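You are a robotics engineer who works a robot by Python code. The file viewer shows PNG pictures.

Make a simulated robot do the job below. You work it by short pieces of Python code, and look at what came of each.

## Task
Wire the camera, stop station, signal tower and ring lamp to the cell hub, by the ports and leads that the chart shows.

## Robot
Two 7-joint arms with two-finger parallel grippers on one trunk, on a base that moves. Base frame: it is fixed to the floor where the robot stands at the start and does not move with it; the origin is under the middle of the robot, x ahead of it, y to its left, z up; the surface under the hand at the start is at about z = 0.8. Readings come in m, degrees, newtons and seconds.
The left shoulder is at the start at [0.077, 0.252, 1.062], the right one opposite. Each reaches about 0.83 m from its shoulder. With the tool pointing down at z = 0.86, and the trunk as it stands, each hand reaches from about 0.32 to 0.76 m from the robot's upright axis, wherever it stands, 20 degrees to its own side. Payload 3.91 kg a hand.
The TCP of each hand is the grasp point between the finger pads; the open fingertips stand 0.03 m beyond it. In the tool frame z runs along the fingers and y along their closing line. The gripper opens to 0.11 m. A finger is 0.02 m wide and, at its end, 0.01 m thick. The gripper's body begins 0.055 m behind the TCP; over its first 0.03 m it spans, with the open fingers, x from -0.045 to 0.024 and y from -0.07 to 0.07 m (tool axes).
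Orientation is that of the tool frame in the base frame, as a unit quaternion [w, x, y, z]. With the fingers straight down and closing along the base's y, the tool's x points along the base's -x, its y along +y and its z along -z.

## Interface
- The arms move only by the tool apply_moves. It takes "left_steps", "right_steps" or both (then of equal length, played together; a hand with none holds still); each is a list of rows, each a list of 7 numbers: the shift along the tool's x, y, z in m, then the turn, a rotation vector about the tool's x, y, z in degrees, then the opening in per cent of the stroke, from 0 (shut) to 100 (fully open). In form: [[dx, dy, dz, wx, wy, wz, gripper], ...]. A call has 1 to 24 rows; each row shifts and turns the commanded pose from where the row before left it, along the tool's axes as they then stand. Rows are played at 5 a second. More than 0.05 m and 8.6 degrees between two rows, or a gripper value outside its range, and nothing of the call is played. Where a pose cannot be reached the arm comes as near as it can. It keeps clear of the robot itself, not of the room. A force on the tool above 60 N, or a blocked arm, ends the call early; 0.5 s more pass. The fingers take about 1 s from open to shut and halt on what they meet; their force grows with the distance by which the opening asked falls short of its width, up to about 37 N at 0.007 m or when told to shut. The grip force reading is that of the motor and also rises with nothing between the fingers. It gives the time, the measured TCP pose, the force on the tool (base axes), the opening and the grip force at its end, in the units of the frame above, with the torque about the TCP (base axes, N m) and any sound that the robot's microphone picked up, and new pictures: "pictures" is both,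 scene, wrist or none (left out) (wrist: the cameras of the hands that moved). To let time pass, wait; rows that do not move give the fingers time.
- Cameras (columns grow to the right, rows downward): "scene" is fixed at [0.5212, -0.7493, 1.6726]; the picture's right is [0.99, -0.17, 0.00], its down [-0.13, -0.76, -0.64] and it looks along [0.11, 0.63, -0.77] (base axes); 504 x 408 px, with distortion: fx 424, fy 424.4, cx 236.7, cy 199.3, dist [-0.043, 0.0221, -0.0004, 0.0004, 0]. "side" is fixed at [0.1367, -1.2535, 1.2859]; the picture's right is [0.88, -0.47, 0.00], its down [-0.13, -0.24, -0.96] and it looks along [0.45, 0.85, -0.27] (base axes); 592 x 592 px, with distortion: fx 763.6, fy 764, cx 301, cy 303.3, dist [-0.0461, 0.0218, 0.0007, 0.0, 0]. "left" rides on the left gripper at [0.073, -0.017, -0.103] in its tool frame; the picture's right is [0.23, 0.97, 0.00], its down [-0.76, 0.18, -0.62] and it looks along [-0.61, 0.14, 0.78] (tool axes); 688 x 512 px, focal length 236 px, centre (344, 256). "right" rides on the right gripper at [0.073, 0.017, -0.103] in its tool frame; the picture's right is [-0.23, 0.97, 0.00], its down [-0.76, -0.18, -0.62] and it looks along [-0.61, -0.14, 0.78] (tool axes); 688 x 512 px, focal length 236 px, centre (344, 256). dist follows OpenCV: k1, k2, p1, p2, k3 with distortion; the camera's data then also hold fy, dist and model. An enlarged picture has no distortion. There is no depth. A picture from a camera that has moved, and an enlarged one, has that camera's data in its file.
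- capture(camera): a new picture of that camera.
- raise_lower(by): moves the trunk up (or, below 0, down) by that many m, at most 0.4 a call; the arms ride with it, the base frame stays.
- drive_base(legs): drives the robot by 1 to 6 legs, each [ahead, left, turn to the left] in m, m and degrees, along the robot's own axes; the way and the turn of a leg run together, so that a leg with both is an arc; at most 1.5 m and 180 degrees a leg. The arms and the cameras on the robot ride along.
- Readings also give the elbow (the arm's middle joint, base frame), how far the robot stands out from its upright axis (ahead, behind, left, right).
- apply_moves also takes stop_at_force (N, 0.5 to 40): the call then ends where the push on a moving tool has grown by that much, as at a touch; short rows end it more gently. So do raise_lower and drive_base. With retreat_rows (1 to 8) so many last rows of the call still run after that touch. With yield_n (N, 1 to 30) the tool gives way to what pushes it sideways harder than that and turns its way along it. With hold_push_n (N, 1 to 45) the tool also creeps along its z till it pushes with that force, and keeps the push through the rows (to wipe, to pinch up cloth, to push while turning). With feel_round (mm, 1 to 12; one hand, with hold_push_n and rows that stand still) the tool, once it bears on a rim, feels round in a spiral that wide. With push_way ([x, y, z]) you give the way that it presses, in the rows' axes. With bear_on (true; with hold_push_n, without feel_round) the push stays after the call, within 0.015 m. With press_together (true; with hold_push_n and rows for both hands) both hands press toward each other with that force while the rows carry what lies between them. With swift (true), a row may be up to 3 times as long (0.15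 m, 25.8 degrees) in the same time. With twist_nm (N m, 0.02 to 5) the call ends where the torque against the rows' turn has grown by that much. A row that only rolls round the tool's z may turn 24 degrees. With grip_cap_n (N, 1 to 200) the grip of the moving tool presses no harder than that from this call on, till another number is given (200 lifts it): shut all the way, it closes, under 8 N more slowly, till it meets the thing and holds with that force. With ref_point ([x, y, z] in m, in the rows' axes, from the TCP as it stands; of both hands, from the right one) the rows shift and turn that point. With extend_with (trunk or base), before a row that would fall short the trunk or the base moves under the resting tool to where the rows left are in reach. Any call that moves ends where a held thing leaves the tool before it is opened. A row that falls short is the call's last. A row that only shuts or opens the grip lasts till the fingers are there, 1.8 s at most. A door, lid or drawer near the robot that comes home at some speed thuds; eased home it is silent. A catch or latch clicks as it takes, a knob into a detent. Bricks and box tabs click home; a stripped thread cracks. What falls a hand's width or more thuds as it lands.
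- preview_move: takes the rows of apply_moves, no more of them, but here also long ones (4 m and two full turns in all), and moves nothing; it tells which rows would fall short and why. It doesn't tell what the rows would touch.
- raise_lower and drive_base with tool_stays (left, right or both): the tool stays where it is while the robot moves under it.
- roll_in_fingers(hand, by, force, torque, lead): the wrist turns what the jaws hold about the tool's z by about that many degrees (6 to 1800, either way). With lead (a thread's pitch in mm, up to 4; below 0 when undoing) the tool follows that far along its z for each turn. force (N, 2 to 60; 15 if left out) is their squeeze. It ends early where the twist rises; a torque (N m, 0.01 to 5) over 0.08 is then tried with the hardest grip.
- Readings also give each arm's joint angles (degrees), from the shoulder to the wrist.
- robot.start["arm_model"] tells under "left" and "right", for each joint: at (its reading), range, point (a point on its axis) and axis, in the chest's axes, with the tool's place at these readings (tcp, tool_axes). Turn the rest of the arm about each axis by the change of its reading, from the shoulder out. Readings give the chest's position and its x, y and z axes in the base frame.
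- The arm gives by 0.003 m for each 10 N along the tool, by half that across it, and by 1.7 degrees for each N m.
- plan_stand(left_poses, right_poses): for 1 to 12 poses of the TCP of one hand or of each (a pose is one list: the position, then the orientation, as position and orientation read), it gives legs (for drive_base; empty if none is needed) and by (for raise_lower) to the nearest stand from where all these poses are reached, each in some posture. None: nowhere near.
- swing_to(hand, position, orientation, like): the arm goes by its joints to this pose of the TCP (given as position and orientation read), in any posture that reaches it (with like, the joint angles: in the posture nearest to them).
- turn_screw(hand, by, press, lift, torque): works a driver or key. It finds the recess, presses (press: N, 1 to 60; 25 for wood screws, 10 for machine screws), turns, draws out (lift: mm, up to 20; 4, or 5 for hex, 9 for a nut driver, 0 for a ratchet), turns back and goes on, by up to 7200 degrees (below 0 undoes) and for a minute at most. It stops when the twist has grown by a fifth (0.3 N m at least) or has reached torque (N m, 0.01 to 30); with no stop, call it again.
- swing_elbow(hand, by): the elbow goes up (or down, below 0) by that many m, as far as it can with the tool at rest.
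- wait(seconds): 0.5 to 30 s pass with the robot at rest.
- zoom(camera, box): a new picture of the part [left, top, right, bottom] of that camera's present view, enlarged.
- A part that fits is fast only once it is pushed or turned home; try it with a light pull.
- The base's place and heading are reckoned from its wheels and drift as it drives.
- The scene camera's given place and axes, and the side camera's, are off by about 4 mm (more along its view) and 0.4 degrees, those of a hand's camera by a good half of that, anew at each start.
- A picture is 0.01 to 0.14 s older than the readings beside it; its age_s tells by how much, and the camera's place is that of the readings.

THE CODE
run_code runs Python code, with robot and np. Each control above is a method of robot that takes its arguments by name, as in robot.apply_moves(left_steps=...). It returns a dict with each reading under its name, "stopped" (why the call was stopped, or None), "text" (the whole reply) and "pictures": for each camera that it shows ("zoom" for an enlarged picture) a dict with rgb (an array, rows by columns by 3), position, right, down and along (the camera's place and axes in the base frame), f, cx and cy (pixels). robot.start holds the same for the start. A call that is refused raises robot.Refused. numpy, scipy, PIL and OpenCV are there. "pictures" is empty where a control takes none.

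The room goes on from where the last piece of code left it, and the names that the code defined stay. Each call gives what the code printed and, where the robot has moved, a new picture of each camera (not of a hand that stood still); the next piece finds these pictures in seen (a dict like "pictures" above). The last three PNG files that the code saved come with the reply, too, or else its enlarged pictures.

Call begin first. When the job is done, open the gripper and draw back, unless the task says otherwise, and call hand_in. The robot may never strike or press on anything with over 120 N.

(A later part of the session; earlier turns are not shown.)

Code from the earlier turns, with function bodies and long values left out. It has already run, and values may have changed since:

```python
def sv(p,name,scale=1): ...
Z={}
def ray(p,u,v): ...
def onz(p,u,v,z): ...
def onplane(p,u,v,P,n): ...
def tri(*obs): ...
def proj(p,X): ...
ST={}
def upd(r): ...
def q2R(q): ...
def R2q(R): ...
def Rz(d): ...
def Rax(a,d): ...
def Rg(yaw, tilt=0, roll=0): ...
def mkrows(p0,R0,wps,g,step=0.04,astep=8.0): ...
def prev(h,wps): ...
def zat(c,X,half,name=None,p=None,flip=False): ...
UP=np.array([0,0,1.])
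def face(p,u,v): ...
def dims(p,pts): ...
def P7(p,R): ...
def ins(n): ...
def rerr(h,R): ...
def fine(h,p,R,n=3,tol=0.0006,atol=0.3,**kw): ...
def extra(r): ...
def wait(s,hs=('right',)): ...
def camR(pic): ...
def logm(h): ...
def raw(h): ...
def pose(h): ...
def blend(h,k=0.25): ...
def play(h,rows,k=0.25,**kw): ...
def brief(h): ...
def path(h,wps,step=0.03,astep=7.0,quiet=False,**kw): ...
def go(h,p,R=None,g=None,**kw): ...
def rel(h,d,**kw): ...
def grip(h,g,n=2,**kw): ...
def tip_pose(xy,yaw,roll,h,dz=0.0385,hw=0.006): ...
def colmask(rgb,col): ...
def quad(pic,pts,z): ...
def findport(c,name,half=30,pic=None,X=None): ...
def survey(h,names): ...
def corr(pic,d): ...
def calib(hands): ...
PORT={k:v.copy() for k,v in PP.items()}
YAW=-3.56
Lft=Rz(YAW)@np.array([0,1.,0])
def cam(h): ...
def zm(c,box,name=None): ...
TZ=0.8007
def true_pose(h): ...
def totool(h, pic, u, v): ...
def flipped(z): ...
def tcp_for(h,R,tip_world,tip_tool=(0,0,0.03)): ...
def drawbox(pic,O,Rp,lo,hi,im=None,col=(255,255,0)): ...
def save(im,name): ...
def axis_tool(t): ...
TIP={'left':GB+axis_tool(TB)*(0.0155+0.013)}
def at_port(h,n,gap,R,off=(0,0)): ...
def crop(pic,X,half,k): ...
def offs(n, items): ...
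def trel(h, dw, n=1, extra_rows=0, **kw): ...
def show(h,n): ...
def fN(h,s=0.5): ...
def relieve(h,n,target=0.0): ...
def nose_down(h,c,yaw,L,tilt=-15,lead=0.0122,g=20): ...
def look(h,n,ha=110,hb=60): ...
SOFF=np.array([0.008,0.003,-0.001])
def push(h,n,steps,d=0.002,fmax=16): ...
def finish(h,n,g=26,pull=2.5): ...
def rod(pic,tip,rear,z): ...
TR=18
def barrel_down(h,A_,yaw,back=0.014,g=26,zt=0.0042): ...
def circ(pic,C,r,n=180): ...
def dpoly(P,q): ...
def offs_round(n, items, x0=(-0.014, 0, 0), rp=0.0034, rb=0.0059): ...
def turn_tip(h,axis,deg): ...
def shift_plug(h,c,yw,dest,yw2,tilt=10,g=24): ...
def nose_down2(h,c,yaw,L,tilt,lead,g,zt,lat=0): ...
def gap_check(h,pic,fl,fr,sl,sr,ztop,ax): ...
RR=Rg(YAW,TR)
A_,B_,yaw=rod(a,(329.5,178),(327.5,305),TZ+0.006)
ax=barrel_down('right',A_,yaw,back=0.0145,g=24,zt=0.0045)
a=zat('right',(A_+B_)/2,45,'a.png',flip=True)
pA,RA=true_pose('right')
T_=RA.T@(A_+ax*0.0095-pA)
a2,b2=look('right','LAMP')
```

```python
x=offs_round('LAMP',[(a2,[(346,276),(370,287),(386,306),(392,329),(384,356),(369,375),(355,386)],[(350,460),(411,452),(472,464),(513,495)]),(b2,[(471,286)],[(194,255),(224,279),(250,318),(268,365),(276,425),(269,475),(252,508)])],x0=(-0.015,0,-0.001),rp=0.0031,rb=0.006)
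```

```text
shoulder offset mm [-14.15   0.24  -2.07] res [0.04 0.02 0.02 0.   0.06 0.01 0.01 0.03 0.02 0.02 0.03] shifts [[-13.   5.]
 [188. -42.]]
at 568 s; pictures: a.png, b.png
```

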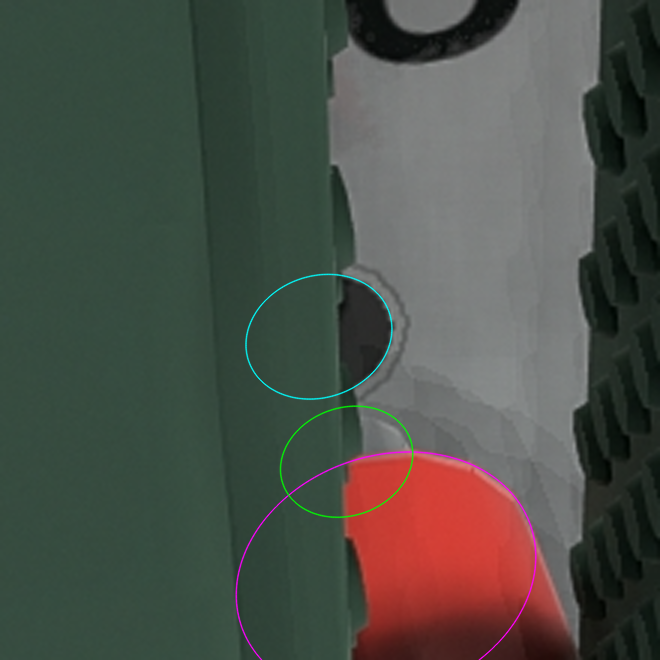

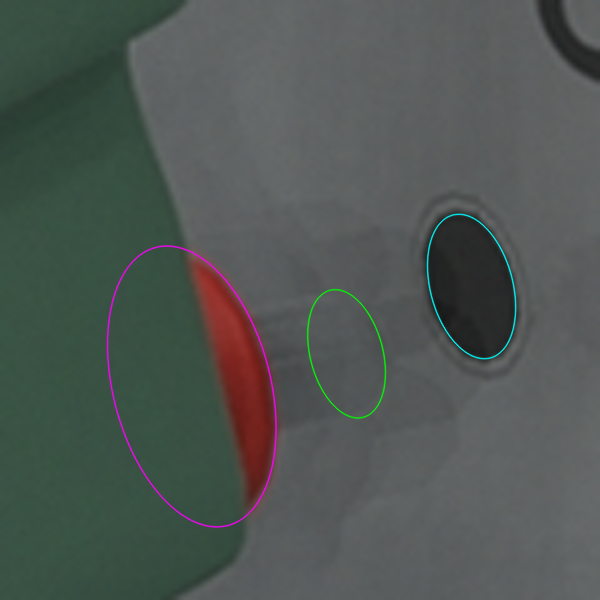

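```python
trel('right',-Lft*0.0002+UP*0.0021,2,2)
push('right','LAMP',5,fmax=6)
a2,b2=look('right','LAMP')
```

```text
tip mm (in,left,up) [-4.4  0.2  2.6] F [ 0.6 -0.3  0. ] T [-0.03, 0.01, -0.01] w 0.0111
  tip mm (in,left,up) [-1.8 -1.4  2.4] F [ 0.  -0.5 -0.6] T [0.02, 0.02, -0.01] w 0.0111
  tip mm (in,left,up) [-0.9  1.6  2.1] F [-2.3  0.7 -3.6] T [0.02, 0.11, 0.02] w 0.0111
  tip mm (in,left,up) [ 0.1 -1.   2.9] F [-3.4  1.  -0.3] T [0.02, 0.08, 0.01] w 0.0111
  tip mm (in,left,up) [ 2.  -1.3  1.1] F [-5.7  0.8 -0.3] T [0.02, 0.15, -0.01] w 0.0111
at 575 s; pictures: scene, right, side, a.png, b.png
```

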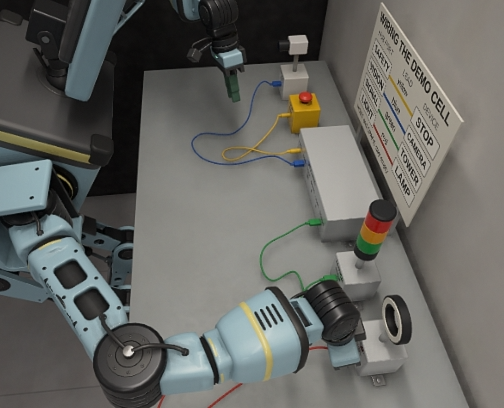

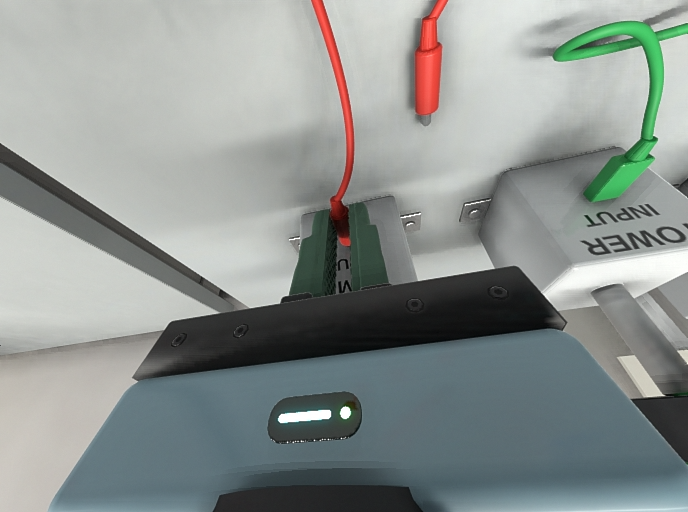

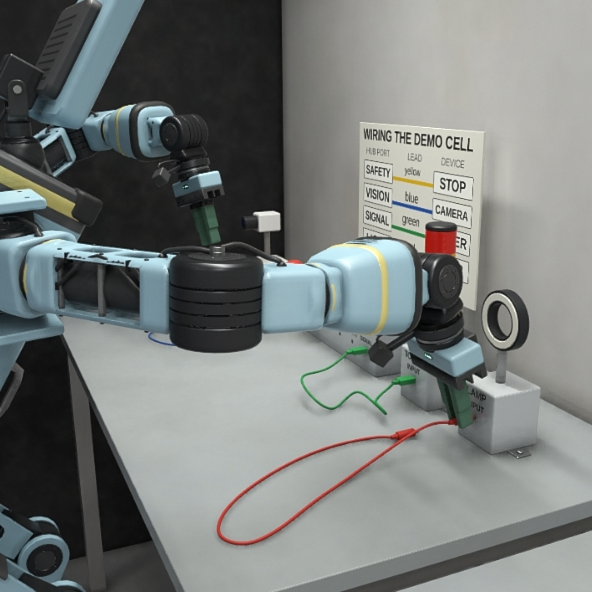

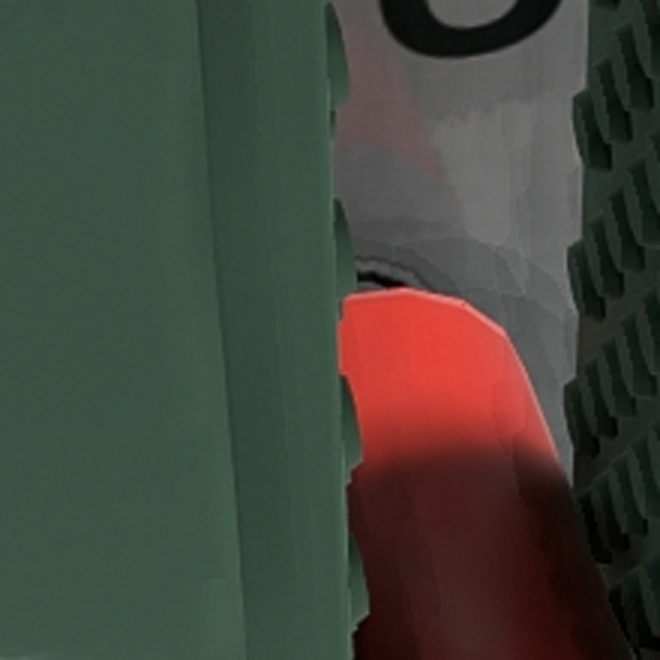

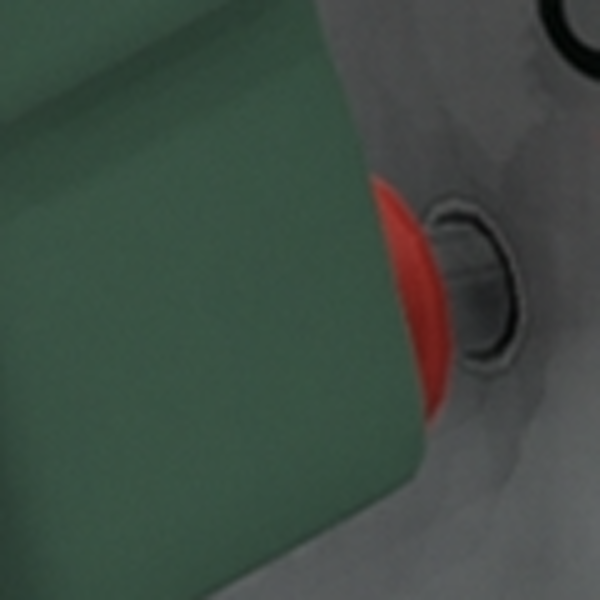

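```python
push('right','LAMP',9,fmax=16)
a2,b2=look('right','LAMP')
c=zat('side',PORT['LAMP']+[0,0,0.07],100,'c.png')
```

```text
tip mm (in,left,up) [ 3.8 -0.6  1.2] F [-8.7  0.4  1.3] T [0.02, 0.22, 0.01] w 0.0111
  (pose differs from command by mm [-4.2  0.2  0.4] deg 0.8 )
  tip mm (in,left,up) [ 3.4 -0.4  2.1] F [-11.3   2.    0.7] T [0.04, 0.24, 0.04] w 0.0111
  >> heard: snap
  tip mm (in,left,up) [ 6.4 -1.3  2.4] F [-9.2  0.   0.3] T [0.03, 0.22, 0.01] w 0.0111
  tip mm (in,left,up) [ 7.4 -0.   1.6] F [-11.8   2.3  -0.6] T [0.05, 0.25, 0.08] w 0.0111
  tip mm (in,left,up) [ 7.4 -0.1  1.6] F [-15.3   0.8   0.3] T [0.07, 0.31, 0.1] w 0.0111
  tip mm (in,left,up) [ 7.4 -0.1  1.6] F [-20.9   1.9   1.5] T [0.09, 0.37, 0.04] w 0.0111
at 583 s; pictures: scene, right, side, a.png, b.png, c.png
```

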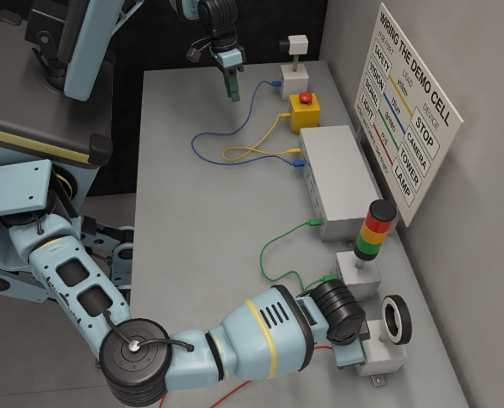

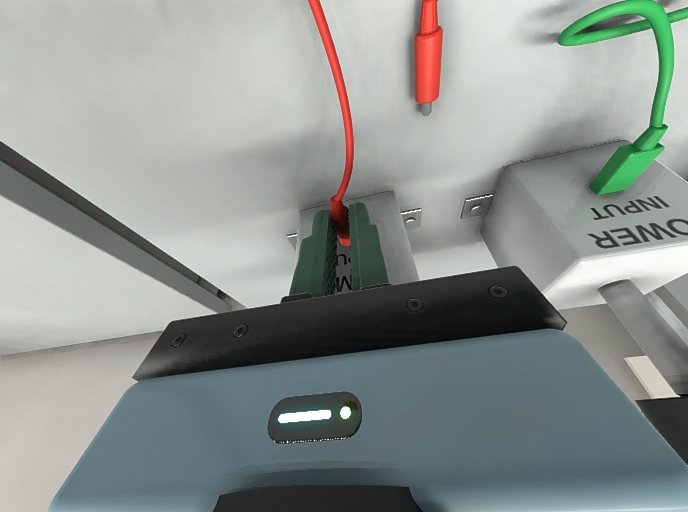

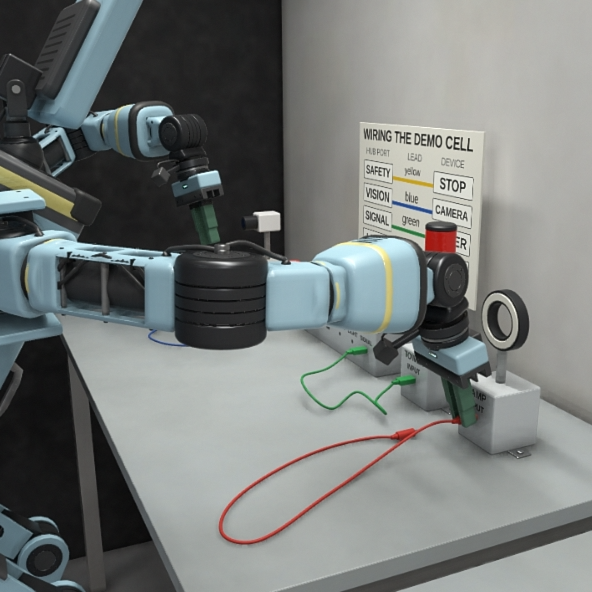

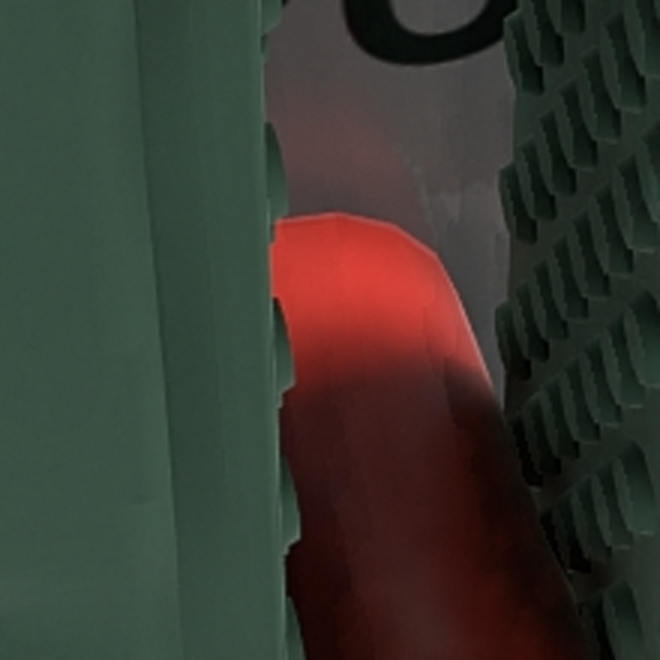

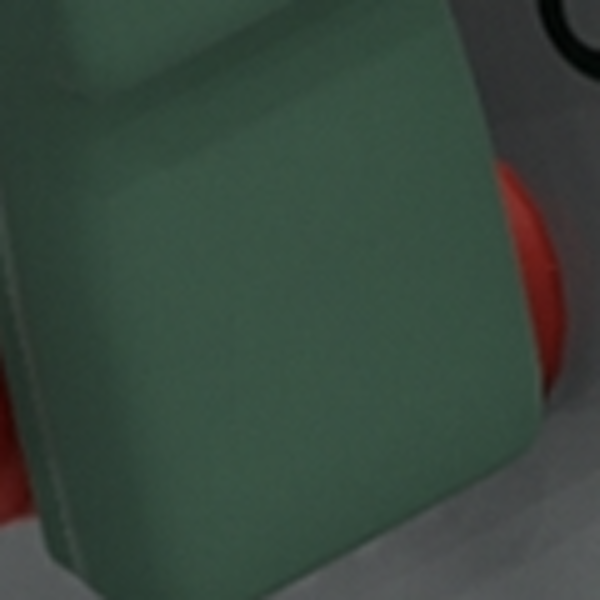

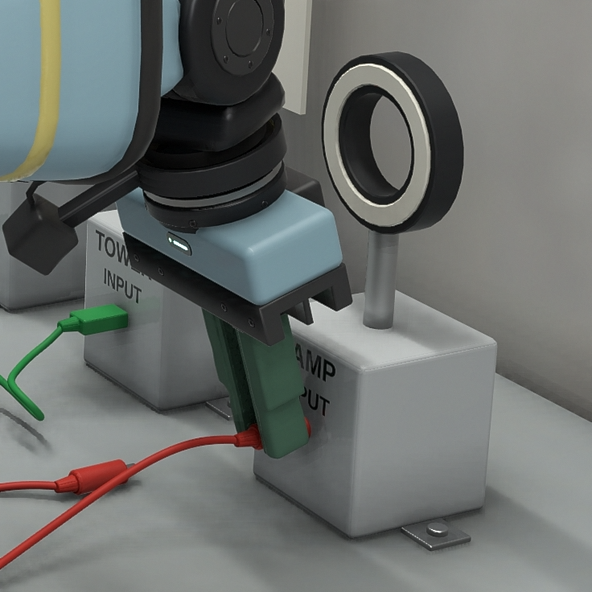

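```python
finish('right','LAMP',g=22,pull=2.0)
go('right',[0.705,-0.435,0.885],Rg(-12,18),g=24)
a=zat('right',np.array([0.725,-0.435,0.806]),50,'a.png',flip=True)
```

```text
(pose differs from command by mm [ 4.4 -0.  -0.8] deg 0.6 )
  tip mm (in,left,up) [ 7.3 -0.   1.5] F [-0.8  1.6 -1.8] T [0.01, 0.07, -0.03] w 0.0111
  tip mm (in,left,up) [ 7.3 -0.   1.5] F [ 2.2  0.2 -0.4] T [-0.02, -0.06, 0.0] w 0.0111
  tip mm (in,left,up) [ 7.4 -0.1  1.6] F [-7.1  0.7  0.8] T [0.02, 0.12, 0.01] w 0.0111
  tip mm (in,left,up) [7.4 0.  1.6] F [-0.   0.1  0.2] T [0.0, 0.04, -0.02] w 0.0107
right p [ 0.7765 -0.4956  0.8673] z [ 0.31  -0.022 -0.951] y [ 0.063  0.998 -0.002] F [0.1, 0.0, -0.1] T [-0.02, -0.03, 0.0] w 0.0247 gf 0.1 J [ 124   64  -97   79  -94   68 -160] elb [ 0.41 -0.54  1.07]
right p [ 0.7564 -0.4951  0.9163] z [ 0.31  -0.022 -0.951] y [ 0.063  0.998 -0.002] F [0.2, 0.4, 0.3] T [-0.01, 0.03, 0.0] w 0.0247 gf 0.0 J [ 129   68  -94   85  -94   76 -159] elb [ 0.39 -0.55  1.08]
right p [ 0.7046 -0.4344  0.8842] z [ 0.303 -0.062 -0.951] y [0.209 0.978 0.003] F [0.1, 0.5, 0.0] T [0.03, -0.03, 0.03] w 0.0265 gf 0.1 J [ 126   73  -95  105 -102   76 -134] elb [ 0.37 -0.56  1.07]
at 604 s; pictures: scene, right, side, b.png, c.png, a.png
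```

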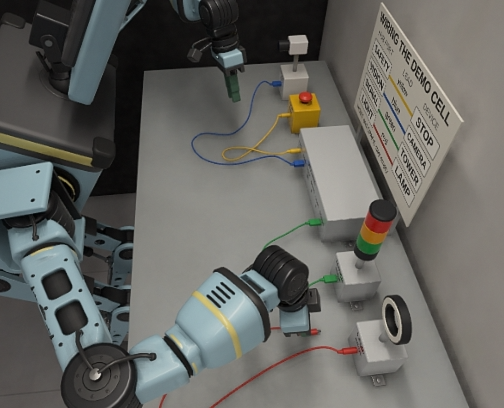

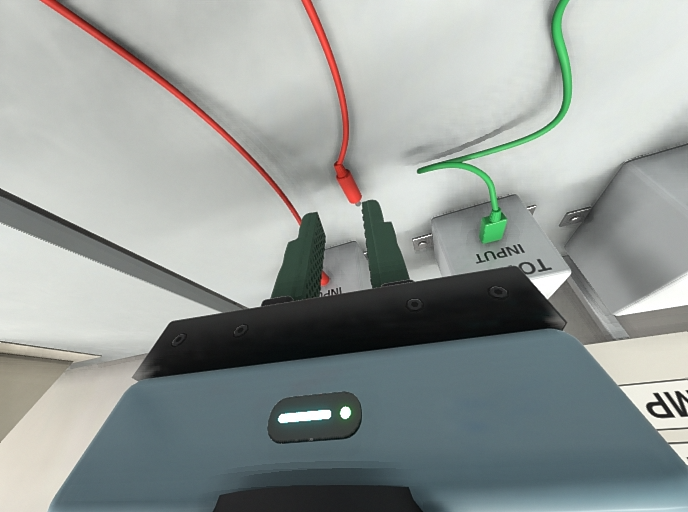

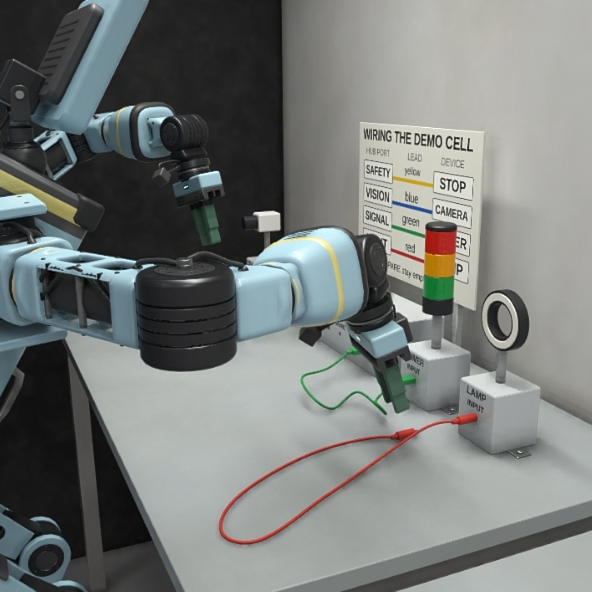

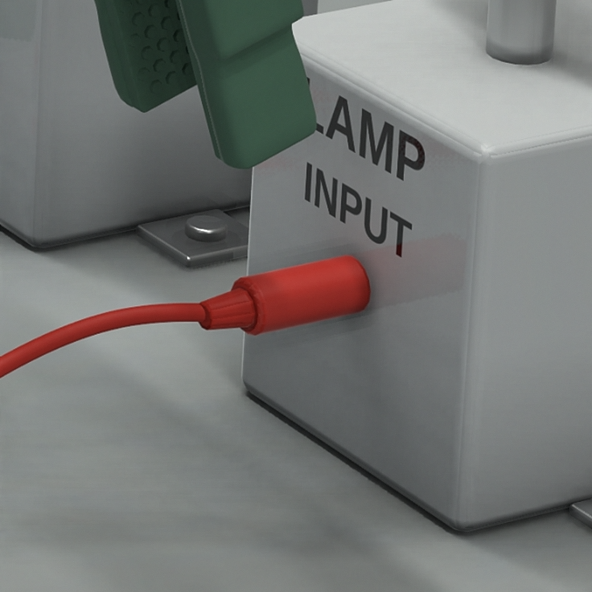

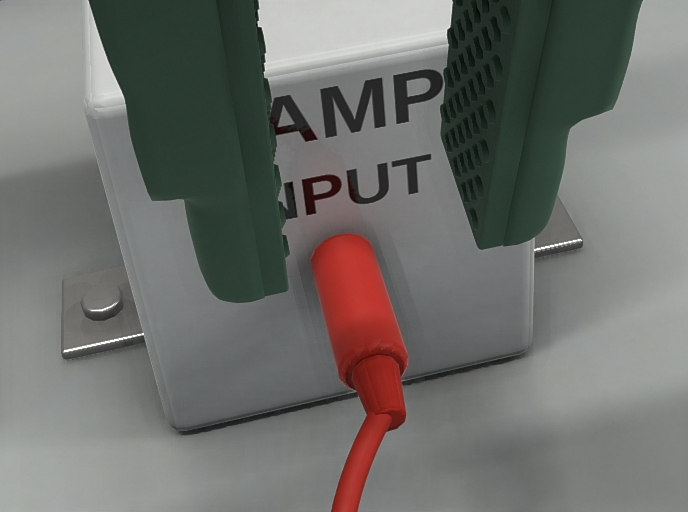

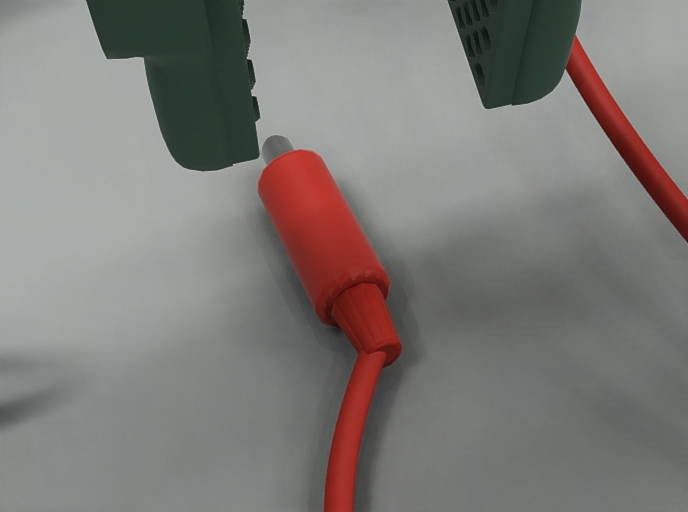

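```python
A_,B_,yaw=rod(a,(291.5,176),(351,290.5),TZ+0.006)
ax=barrel_down('right',A_,yaw,back=0.0145,g=24,zt=0.0045)
r=trel('right',[0,0,-0.001],1,2,stop_at_force=2)
a=zat('right',(A_+B_)/2,45,'c.png',flip=True)
grip('right',0,4,grip_cap_n=200)
assert 0.009<ST['right_width']<0.013
rel('right',[-0.005,0,0.03],step=0.01)
path('right',[([0.67,-0.41,0.94],Rg(5,TR)),([0.63,-0.25,0.96],Rg(15,TR)),([0.64,-0.12,0.94],Rg(15,TR)),(at_port('right','LIGHT',0.05,RR)+[0,0,0.025],RR),(at_port('right','LIGHT',0.018,RR,(0,0.002)),RR)],step=0.015,astep=5,stop_at_force=5)
go('right',at_port('right','LIGHT',0.006,RR,(0,0.002)),RR,step=0.004,stop_at_force=3)
a2,b2=look('right','LIGHT')
```

```text
front [ 0.7428 -0.4343  0.8067] rear [ 0.7176 -0.4336  0.8067] len 0.0252 yaw -1.5
right p [ 0.7194 -0.4324  0.8476] z [ 0.308 -0.01  -0.951] y [ 0.027  1.    -0.002] F [0.3, -0.5, 0.2] T [0.03, 0.01, 0.0] w 0.0265 gf 0.0 J [ 124   71  -98  101 -101   68 -146] elb [ 0.38 -0.56  1.06]
right p [ 0.7191 -0.4319  0.8329] z [ 0.306 -0.01  -0.952] y [ 0.029  1.    -0.002] F [0.6, -0.6, -0.5] T [0.01, 0.01, -0.01] w 0.0265 gf 0.1 J [ 122   71  -99  100 -102   66 -146] elb [ 0.38 -0.56  1.06]
right p [ 0.7199 -0.4332  0.8308] z [ 0.308 -0.01  -0.951] y [ 0.027  1.    -0.002] F [-1.0, 0.5, 0.4] T [0.02, -0.03, 0.01] w 0.0108 gf 37.1 J [ 122   71  -99  100 -102   66 -146] elb [ 0.38 -0.56  1.06]
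right p [ 0.715  -0.4329  0.8608] z [ 0.308 -0.012 -0.951] y [ 0.029  1.    -0.004] F [0.7, -0.6, -1.1] T [-0.02, 0.0, -0.02] w 0.0108 gf 37.0 J [ 124   72  -96  102 -100   70 -146] elb [ 0.37 -0.56  1.06]
right p [ 0.7748 -0.1299  0.8677] z [ 0.308 -0.019 -0.951] y [ 0.059  0.998 -0.001] F [0.2, -0.1, 0.1] T [-0.04, -0.02, -0.02] w 0.0108 gf 37.0 J [ 127   29  -98   93 -103   77 -110] elb [ 0.55 -0.39  1.08]
right p [ 0.7858 -0.1308  0.8675] z [ 0.308 -0.021 -0.951] y [ 0.061  0.998 -0.002] F [0.8, -0.6, 0.1] T [0.0, 0.01, 0.0] w 0.0108 gf 36.9 J [ 127   28  -98   89 -103   77 -113] elb [ 0.55 -0.38  1.08]
at 633 s; pictures: scene, right, side, c.png, a.png, b.png
```

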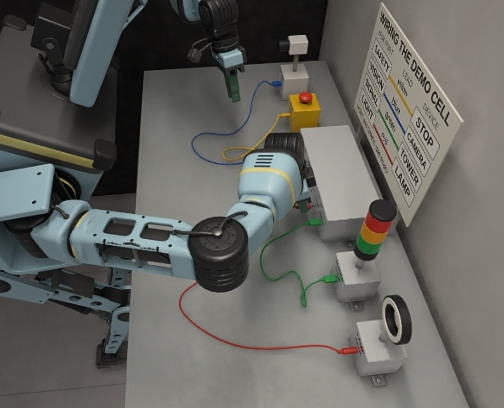

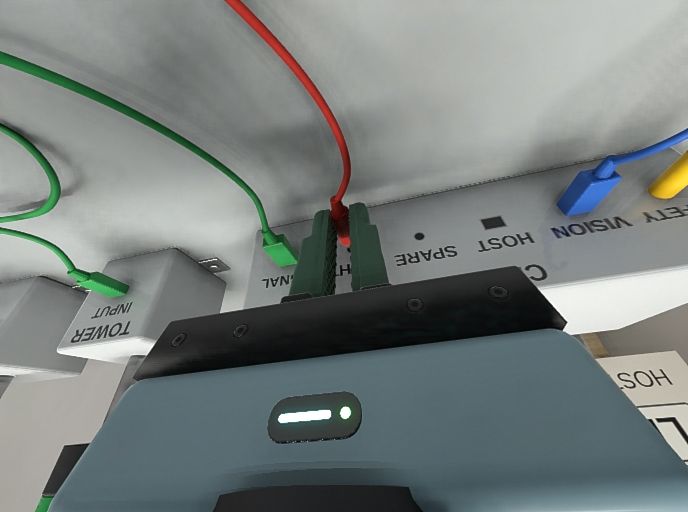

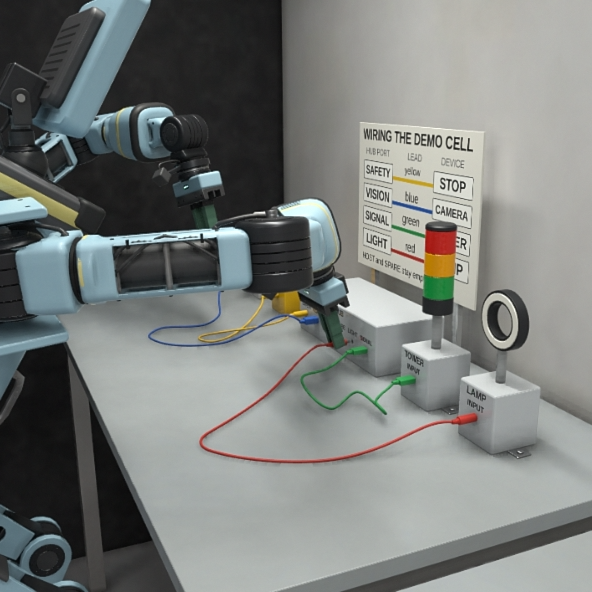

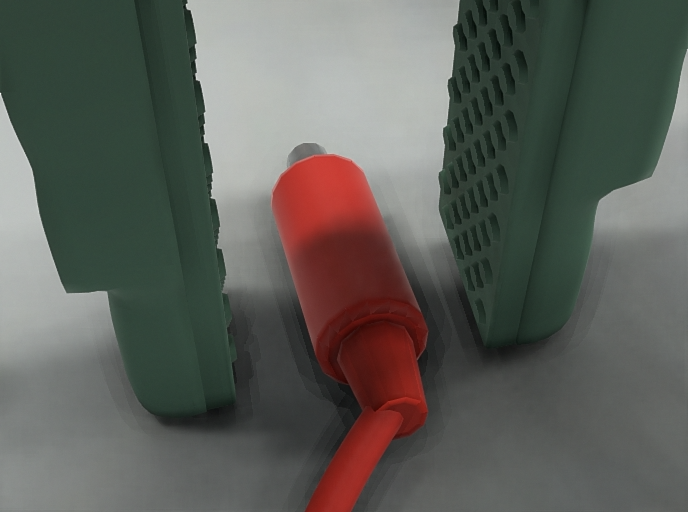

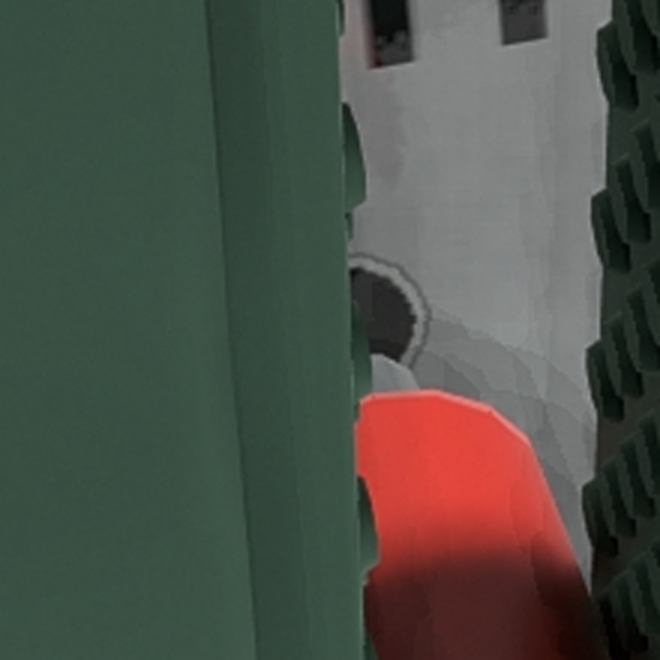

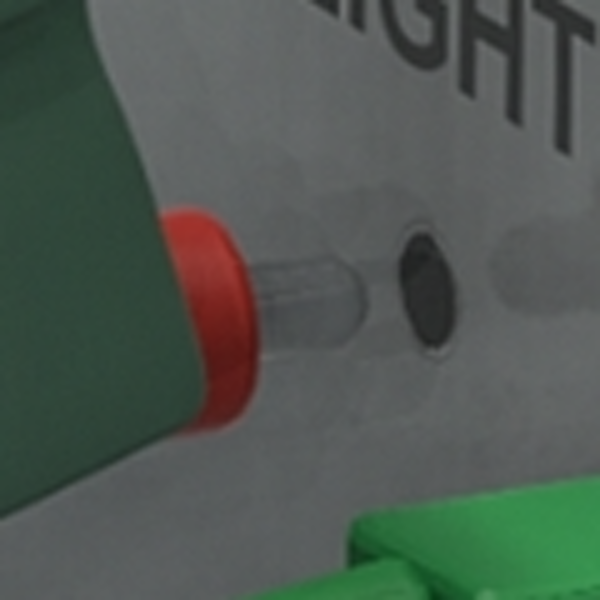

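```python
x=offs_round('LIGHT',[(a2,[(356,267),(380,275),(402,293),(413,320),(408,346),(400,359)],[(372,395),(435,391),(490,406),(528,439)]),(b2,[(428,291)],[(190,207),(216,217),(241,252),(256,300),(259,350),(252,396),(236,422),(216,430)])],x0=(-0.014,0,0),rp=0.0031,rb=0.006)
assert np.all(np.abs(x[1:])<0.002)
trel('right',-Lft*x[1]-UP*x[2],1,2)
push('right','LIGHT',5,fmax=6)
a2,b2=look('right','LIGHT')
```

```text
shoulder offset mm [-13.41   0.27   0.25] res [0.06 0.   0.02 0.01 0.17 0.03 0.05 0.05 0.03 0.03 0.02 0.27] shifts [[  7.  -2.]
 [155. -25.]]
  tip mm (in,left,up) [-4.6 -1.6  1.7] F [-0.4  0.5  0.4] T [0.01, 0.01, 0.03] w 0.0108
  tip mm (in,left,up) [-1.4 -0.1  3. ] F [-0.3 -0.  -0.9] T [0.01, -0.02, -0.03] w 0.0108
  tip mm (in,left,up) [-0.8 -0.4  2. ] F [-2.8  0.3 -1. ] T [0.04, 0.07, -0.02] w 0.0108
  tip mm (in,left,up) [ 2.8 -0.9  2.2] F [-4.5  0.  -1.2] T [0.03, 0.09, -0.02] w 0.0108
  tip mm (in,left,up) [2.1 0.  2.2] F [-5.8  0.4 -0.4] T [0.01, 0.16, 0.02] w 0.0108
at 640 s; pictures: scene, right, side, a.png, b.png
```

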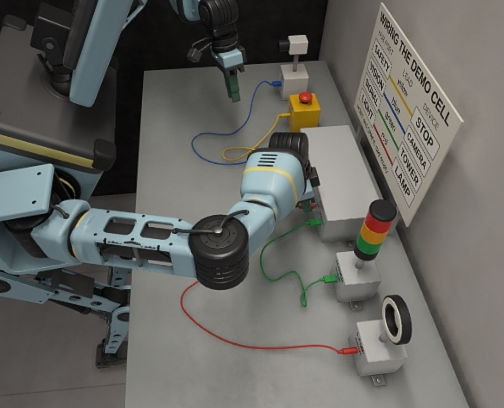

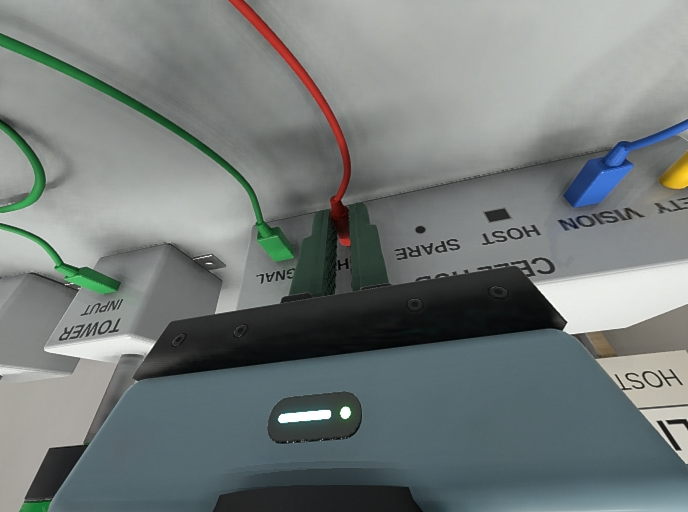

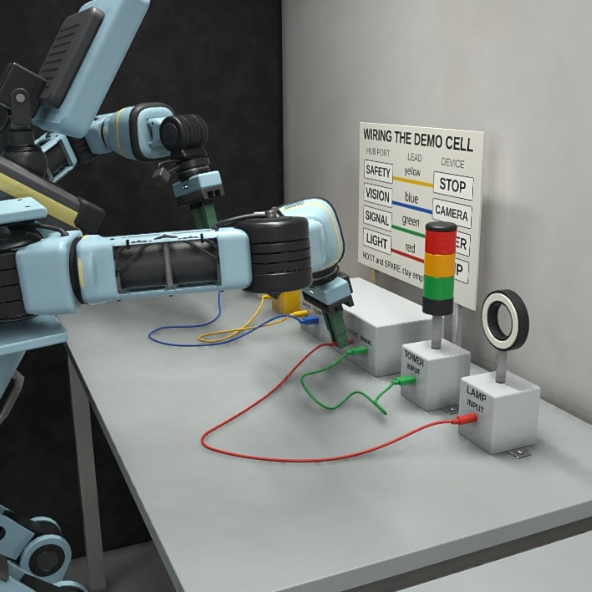

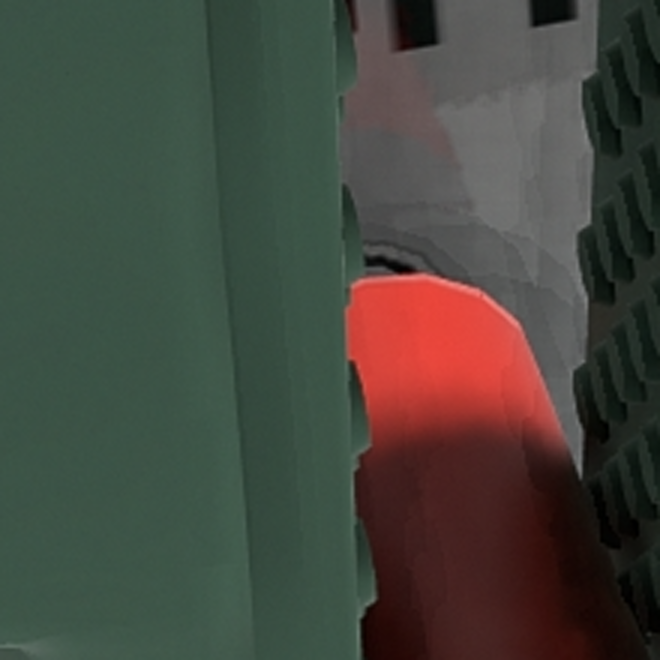

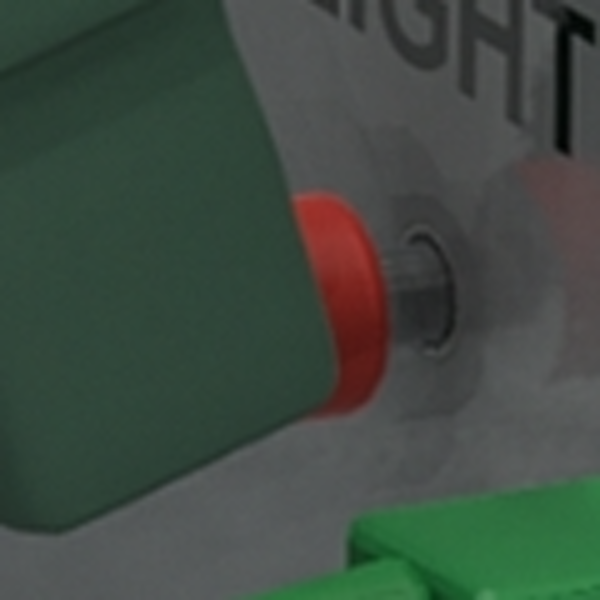

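```python
push('right','LIGHT',9,fmax=16)
a2,b2=look('right','LIGHT')
```

```text
tip mm (in,left,up) [2.2 0.3 2.3] F [-8.4 -1.9 -0.8] T [-0.03, 0.21, -0.08] w 0.0108
  tip mm (in,left,up) [ 4.3 -0.1  1.5] F [-12.5  -2.4   0.6] T [-0.04, 0.3, -0.11] w 0.0108
  >> heard: snap
  tip mm (in,left,up) [ 7.  -0.8  2. ] F [-9.  -1.2 -0.3] T [0.0, 0.24, 0.0] w 0.0108
  (pose differs from command by mm [-4.1 -0.1  0.7] deg 0.9 )
  tip mm (in,left,up) [ 7.4 -0.7  2. ] F [-12.5  -1.4   0.2] T [0.02, 0.29, 0.0] w 0.0108
  tip mm (in,left,up) [7.7 0.1 1.9] F [-17.8  -4.1   0.5] T [-0.1, 0.34, -0.08] w 0.0108
at 646 s; pictures: scene, right, side, a.png, b.png
```

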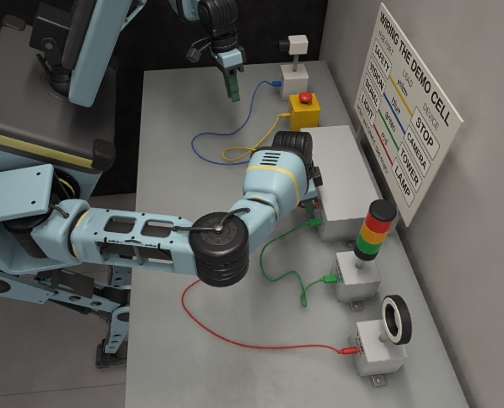

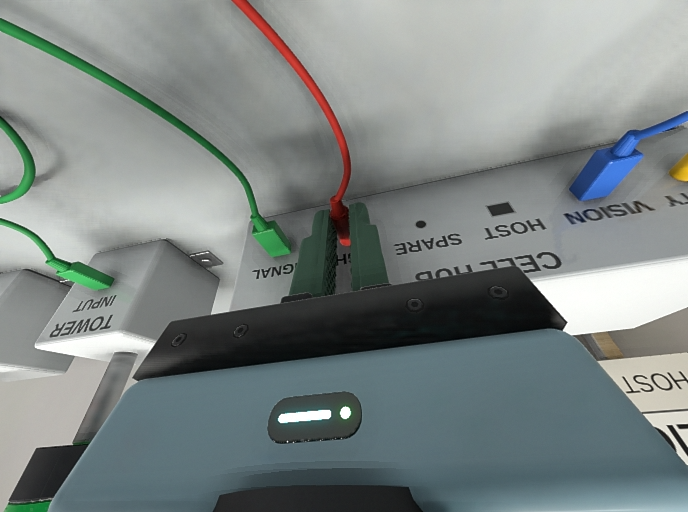

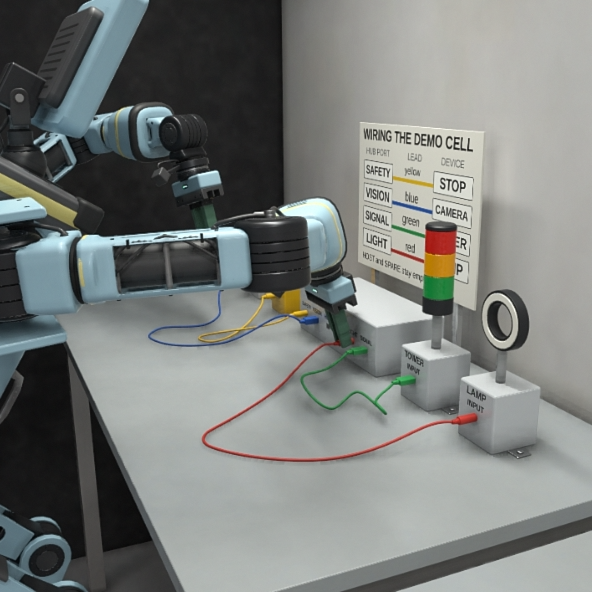

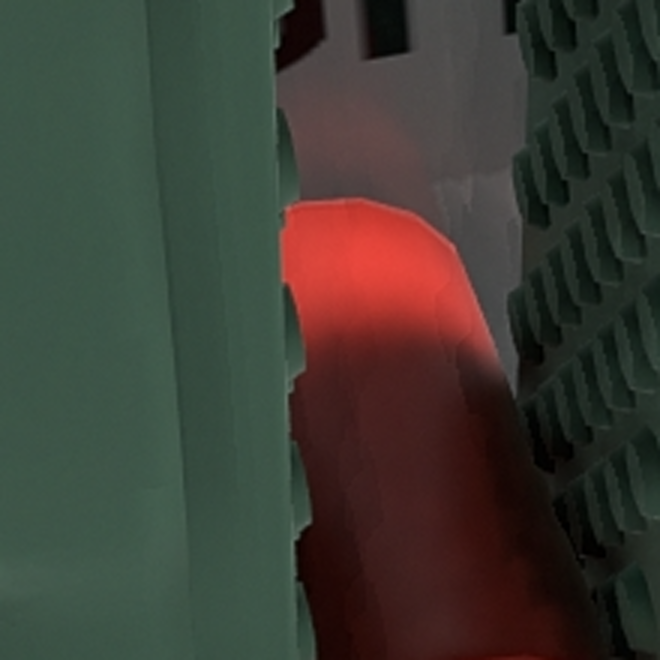

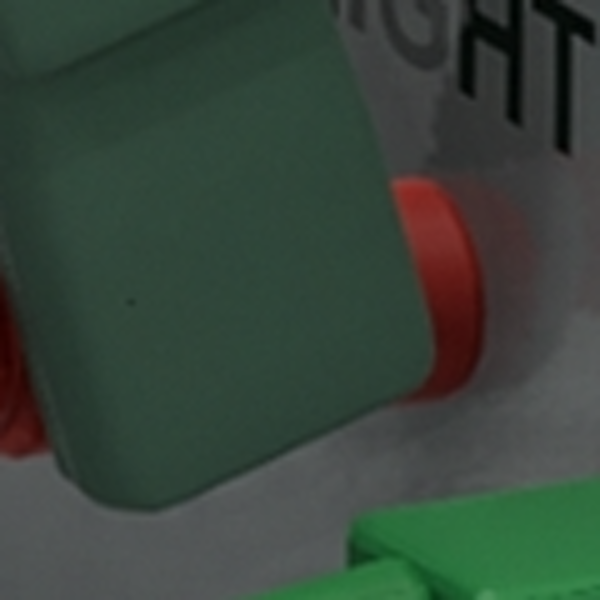

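```python
finish('right','LIGHT',g=22,pull=2.0)
go('right',[0.68,-0.14,1.0],Rg(0,45),g=100)
ch=zat('right',np.array([0.995,-0.07,0.99]),150,'d.png',flip=True)
go('right',[0.60,-0.24,1.14],Rg(0,10))
r=upd(robot.swing_elbow(hand='right',by=0.06))
go('left',[0.58,0.22,1.12],Rg(0,10),g=100)
grip('left',100,3); grip('right',100,3)
r=upd(robot.wait(seconds=5)); extra(r)
zm('side',[235,255,330,345],'a.png'); zm('side',[290,290,385,375],'b.png'); zm('side',[380,345,495,445],'c.png')
```

```text
(pose differs from command by mm [ 4.3  0.6 -0.3] deg 0.5 )
  tip mm (in,left,up) [7.8 0.1 2. ] F [ 0.3 -0.6 -0.4] T [-0.02, 0.03, 0.03] w 0.0108
  tip mm (in,left,up) [ 7.7 -0.4  2.3] F [ 1.9 -0.3  0.2] T [0.0, -0.04, 0.03] w 0.0108
  tip mm (in,left,up) [ 7.7 -0.5  2.2] F [-6.7 -0.6  0.5] T [-0.05, 0.1, -0.06] w 0.0108
  tip mm (in,left,up) [ 7.7 -0.4  2.3] F [-0.1 -0.8  0.2] T [0.0, 0.0, 0.0] w 0.0108
right p [ 0.7998 -0.1319  0.8679] z [ 0.308 -0.019 -0.951] y [ 0.061  0.998 -0.001] F [-1.0, 0.3, 0.3] T [-0.03, -0.01, 0.03] w 0.0246 gf 0.1 J [ 126   26  -98   86 -102   76 -115] elb [ 0.56 -0.38  1.08]
right p [ 0.7784 -0.1314  0.9145] z [ 0.308 -0.019 -0.951] y [ 0.061  0.998 -0.001] F [0.2, -0.3, 0.0] T [0.0, 0.03, 0.02] w 0.0246 gf 0.1 J [ 131   28  -95   91  -99   82 -113] elb [ 0.55 -0.38  1.1 ]
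right p [ 0.6795 -0.1399  1.0001] z [ 0.707 -0.002 -0.707] y [0.004 1.    0.002] F [1.4, -0.2, 1.0] T [0.01, 0.02, 0.01] w 0.1101 gf 0.0 J [ 142   41  -95  130 -119   86  -89] elb [ 0.5  -0.45  1.14]
right p [ 0.5993 -0.239   1.14  ] z [ 0.175 -0.    -0.985] y [0.002 1.    0.   ] F [-0.7, -0.6, 1.2] T [0.01, 0.0, 0.01] w 0.1101 gf 0.0 J [ 155   50  -82  110  -66  108 -115] elb [ 0.44 -0.49  1.2 ]
left p [0.5792 0.2192 1.1197] z [ 0.175  0.002 -0.985] y [-0.     1.     0.002] F [-0.1, -0.1, 0.2] T [-0.02, 0.01, 0.02] w 0.1096 gf 0.0 J [ 158   50  -86  116  116 -104   70] elb [0.44 0.49 1.2 ]
left p [0.5793 0.2194 1.1197] z [ 0.173  0.002 -0.985] y [-0.002  1.     0.002] F [0.4, 0.6, -0.3] T [-0.01, 0.03, -0.04] w 0.1096 gf 0.1 J [ 158   50  -86  116  116 -104   70] elb [0.44 0.49 1.2 ]
right p [ 0.5994 -0.2389  1.1398] z [ 0.175 -0.    -0.985] y [0.002 1.    0.   ] F [0.5, 0.6, 0.0] T [0.02, -0.01, 0.02] w 0.1101 gf 0.1 J [ 169   50 -100  110  -61  100 -119] elb [ 0.41 -0.49  1.23]
at 679 s; pictures: scene, right, left, side, a.png, b.png, c.png
```

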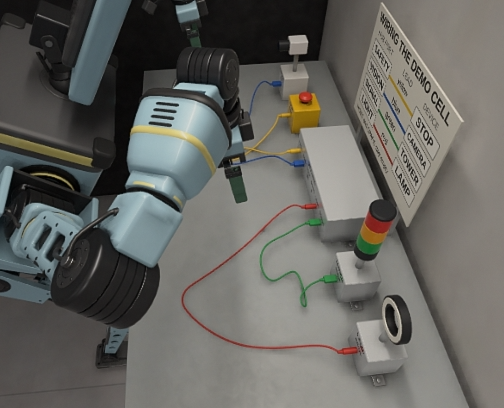

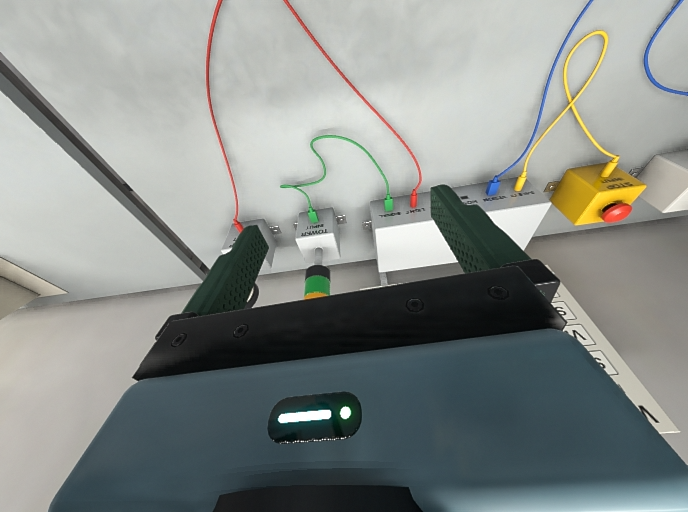

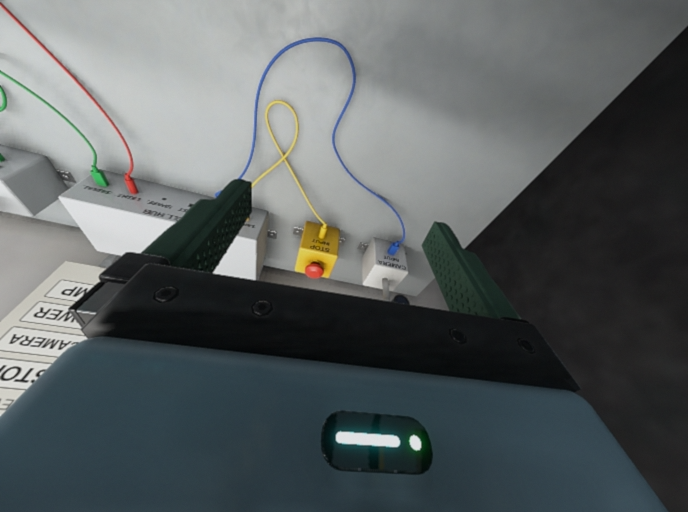

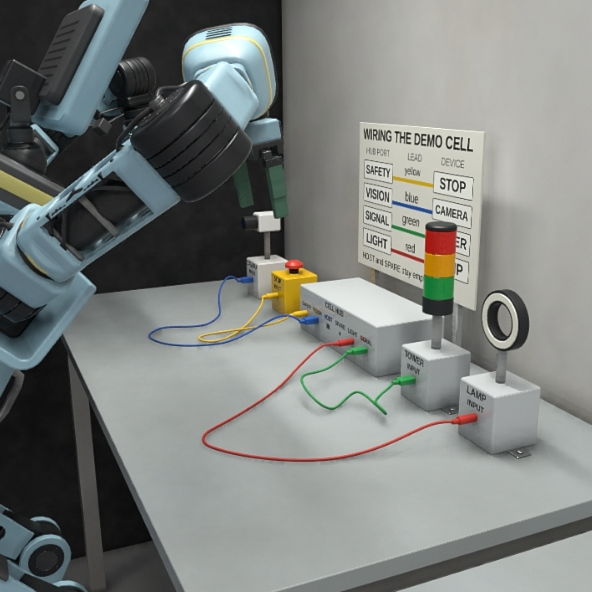

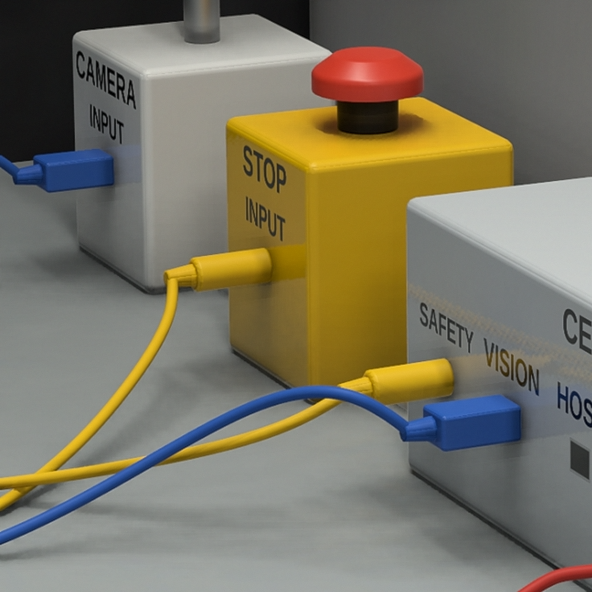

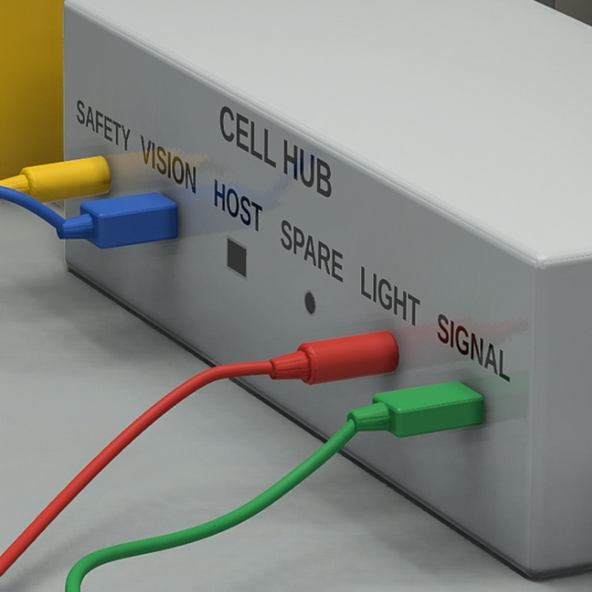

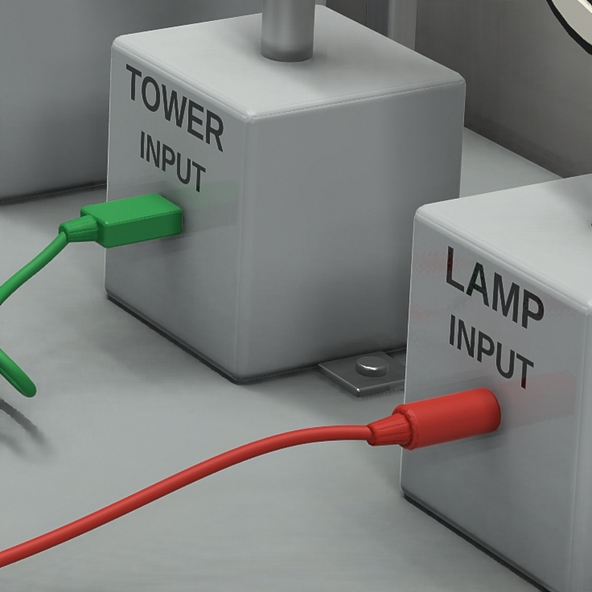

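```python
sv(Z['d.png'],'a.png')
z=zm('scene',[345,60,470,230]); sv(z,'b.png',1.5)
```

```text
at 679 s; pictures: a.png, b.png
```

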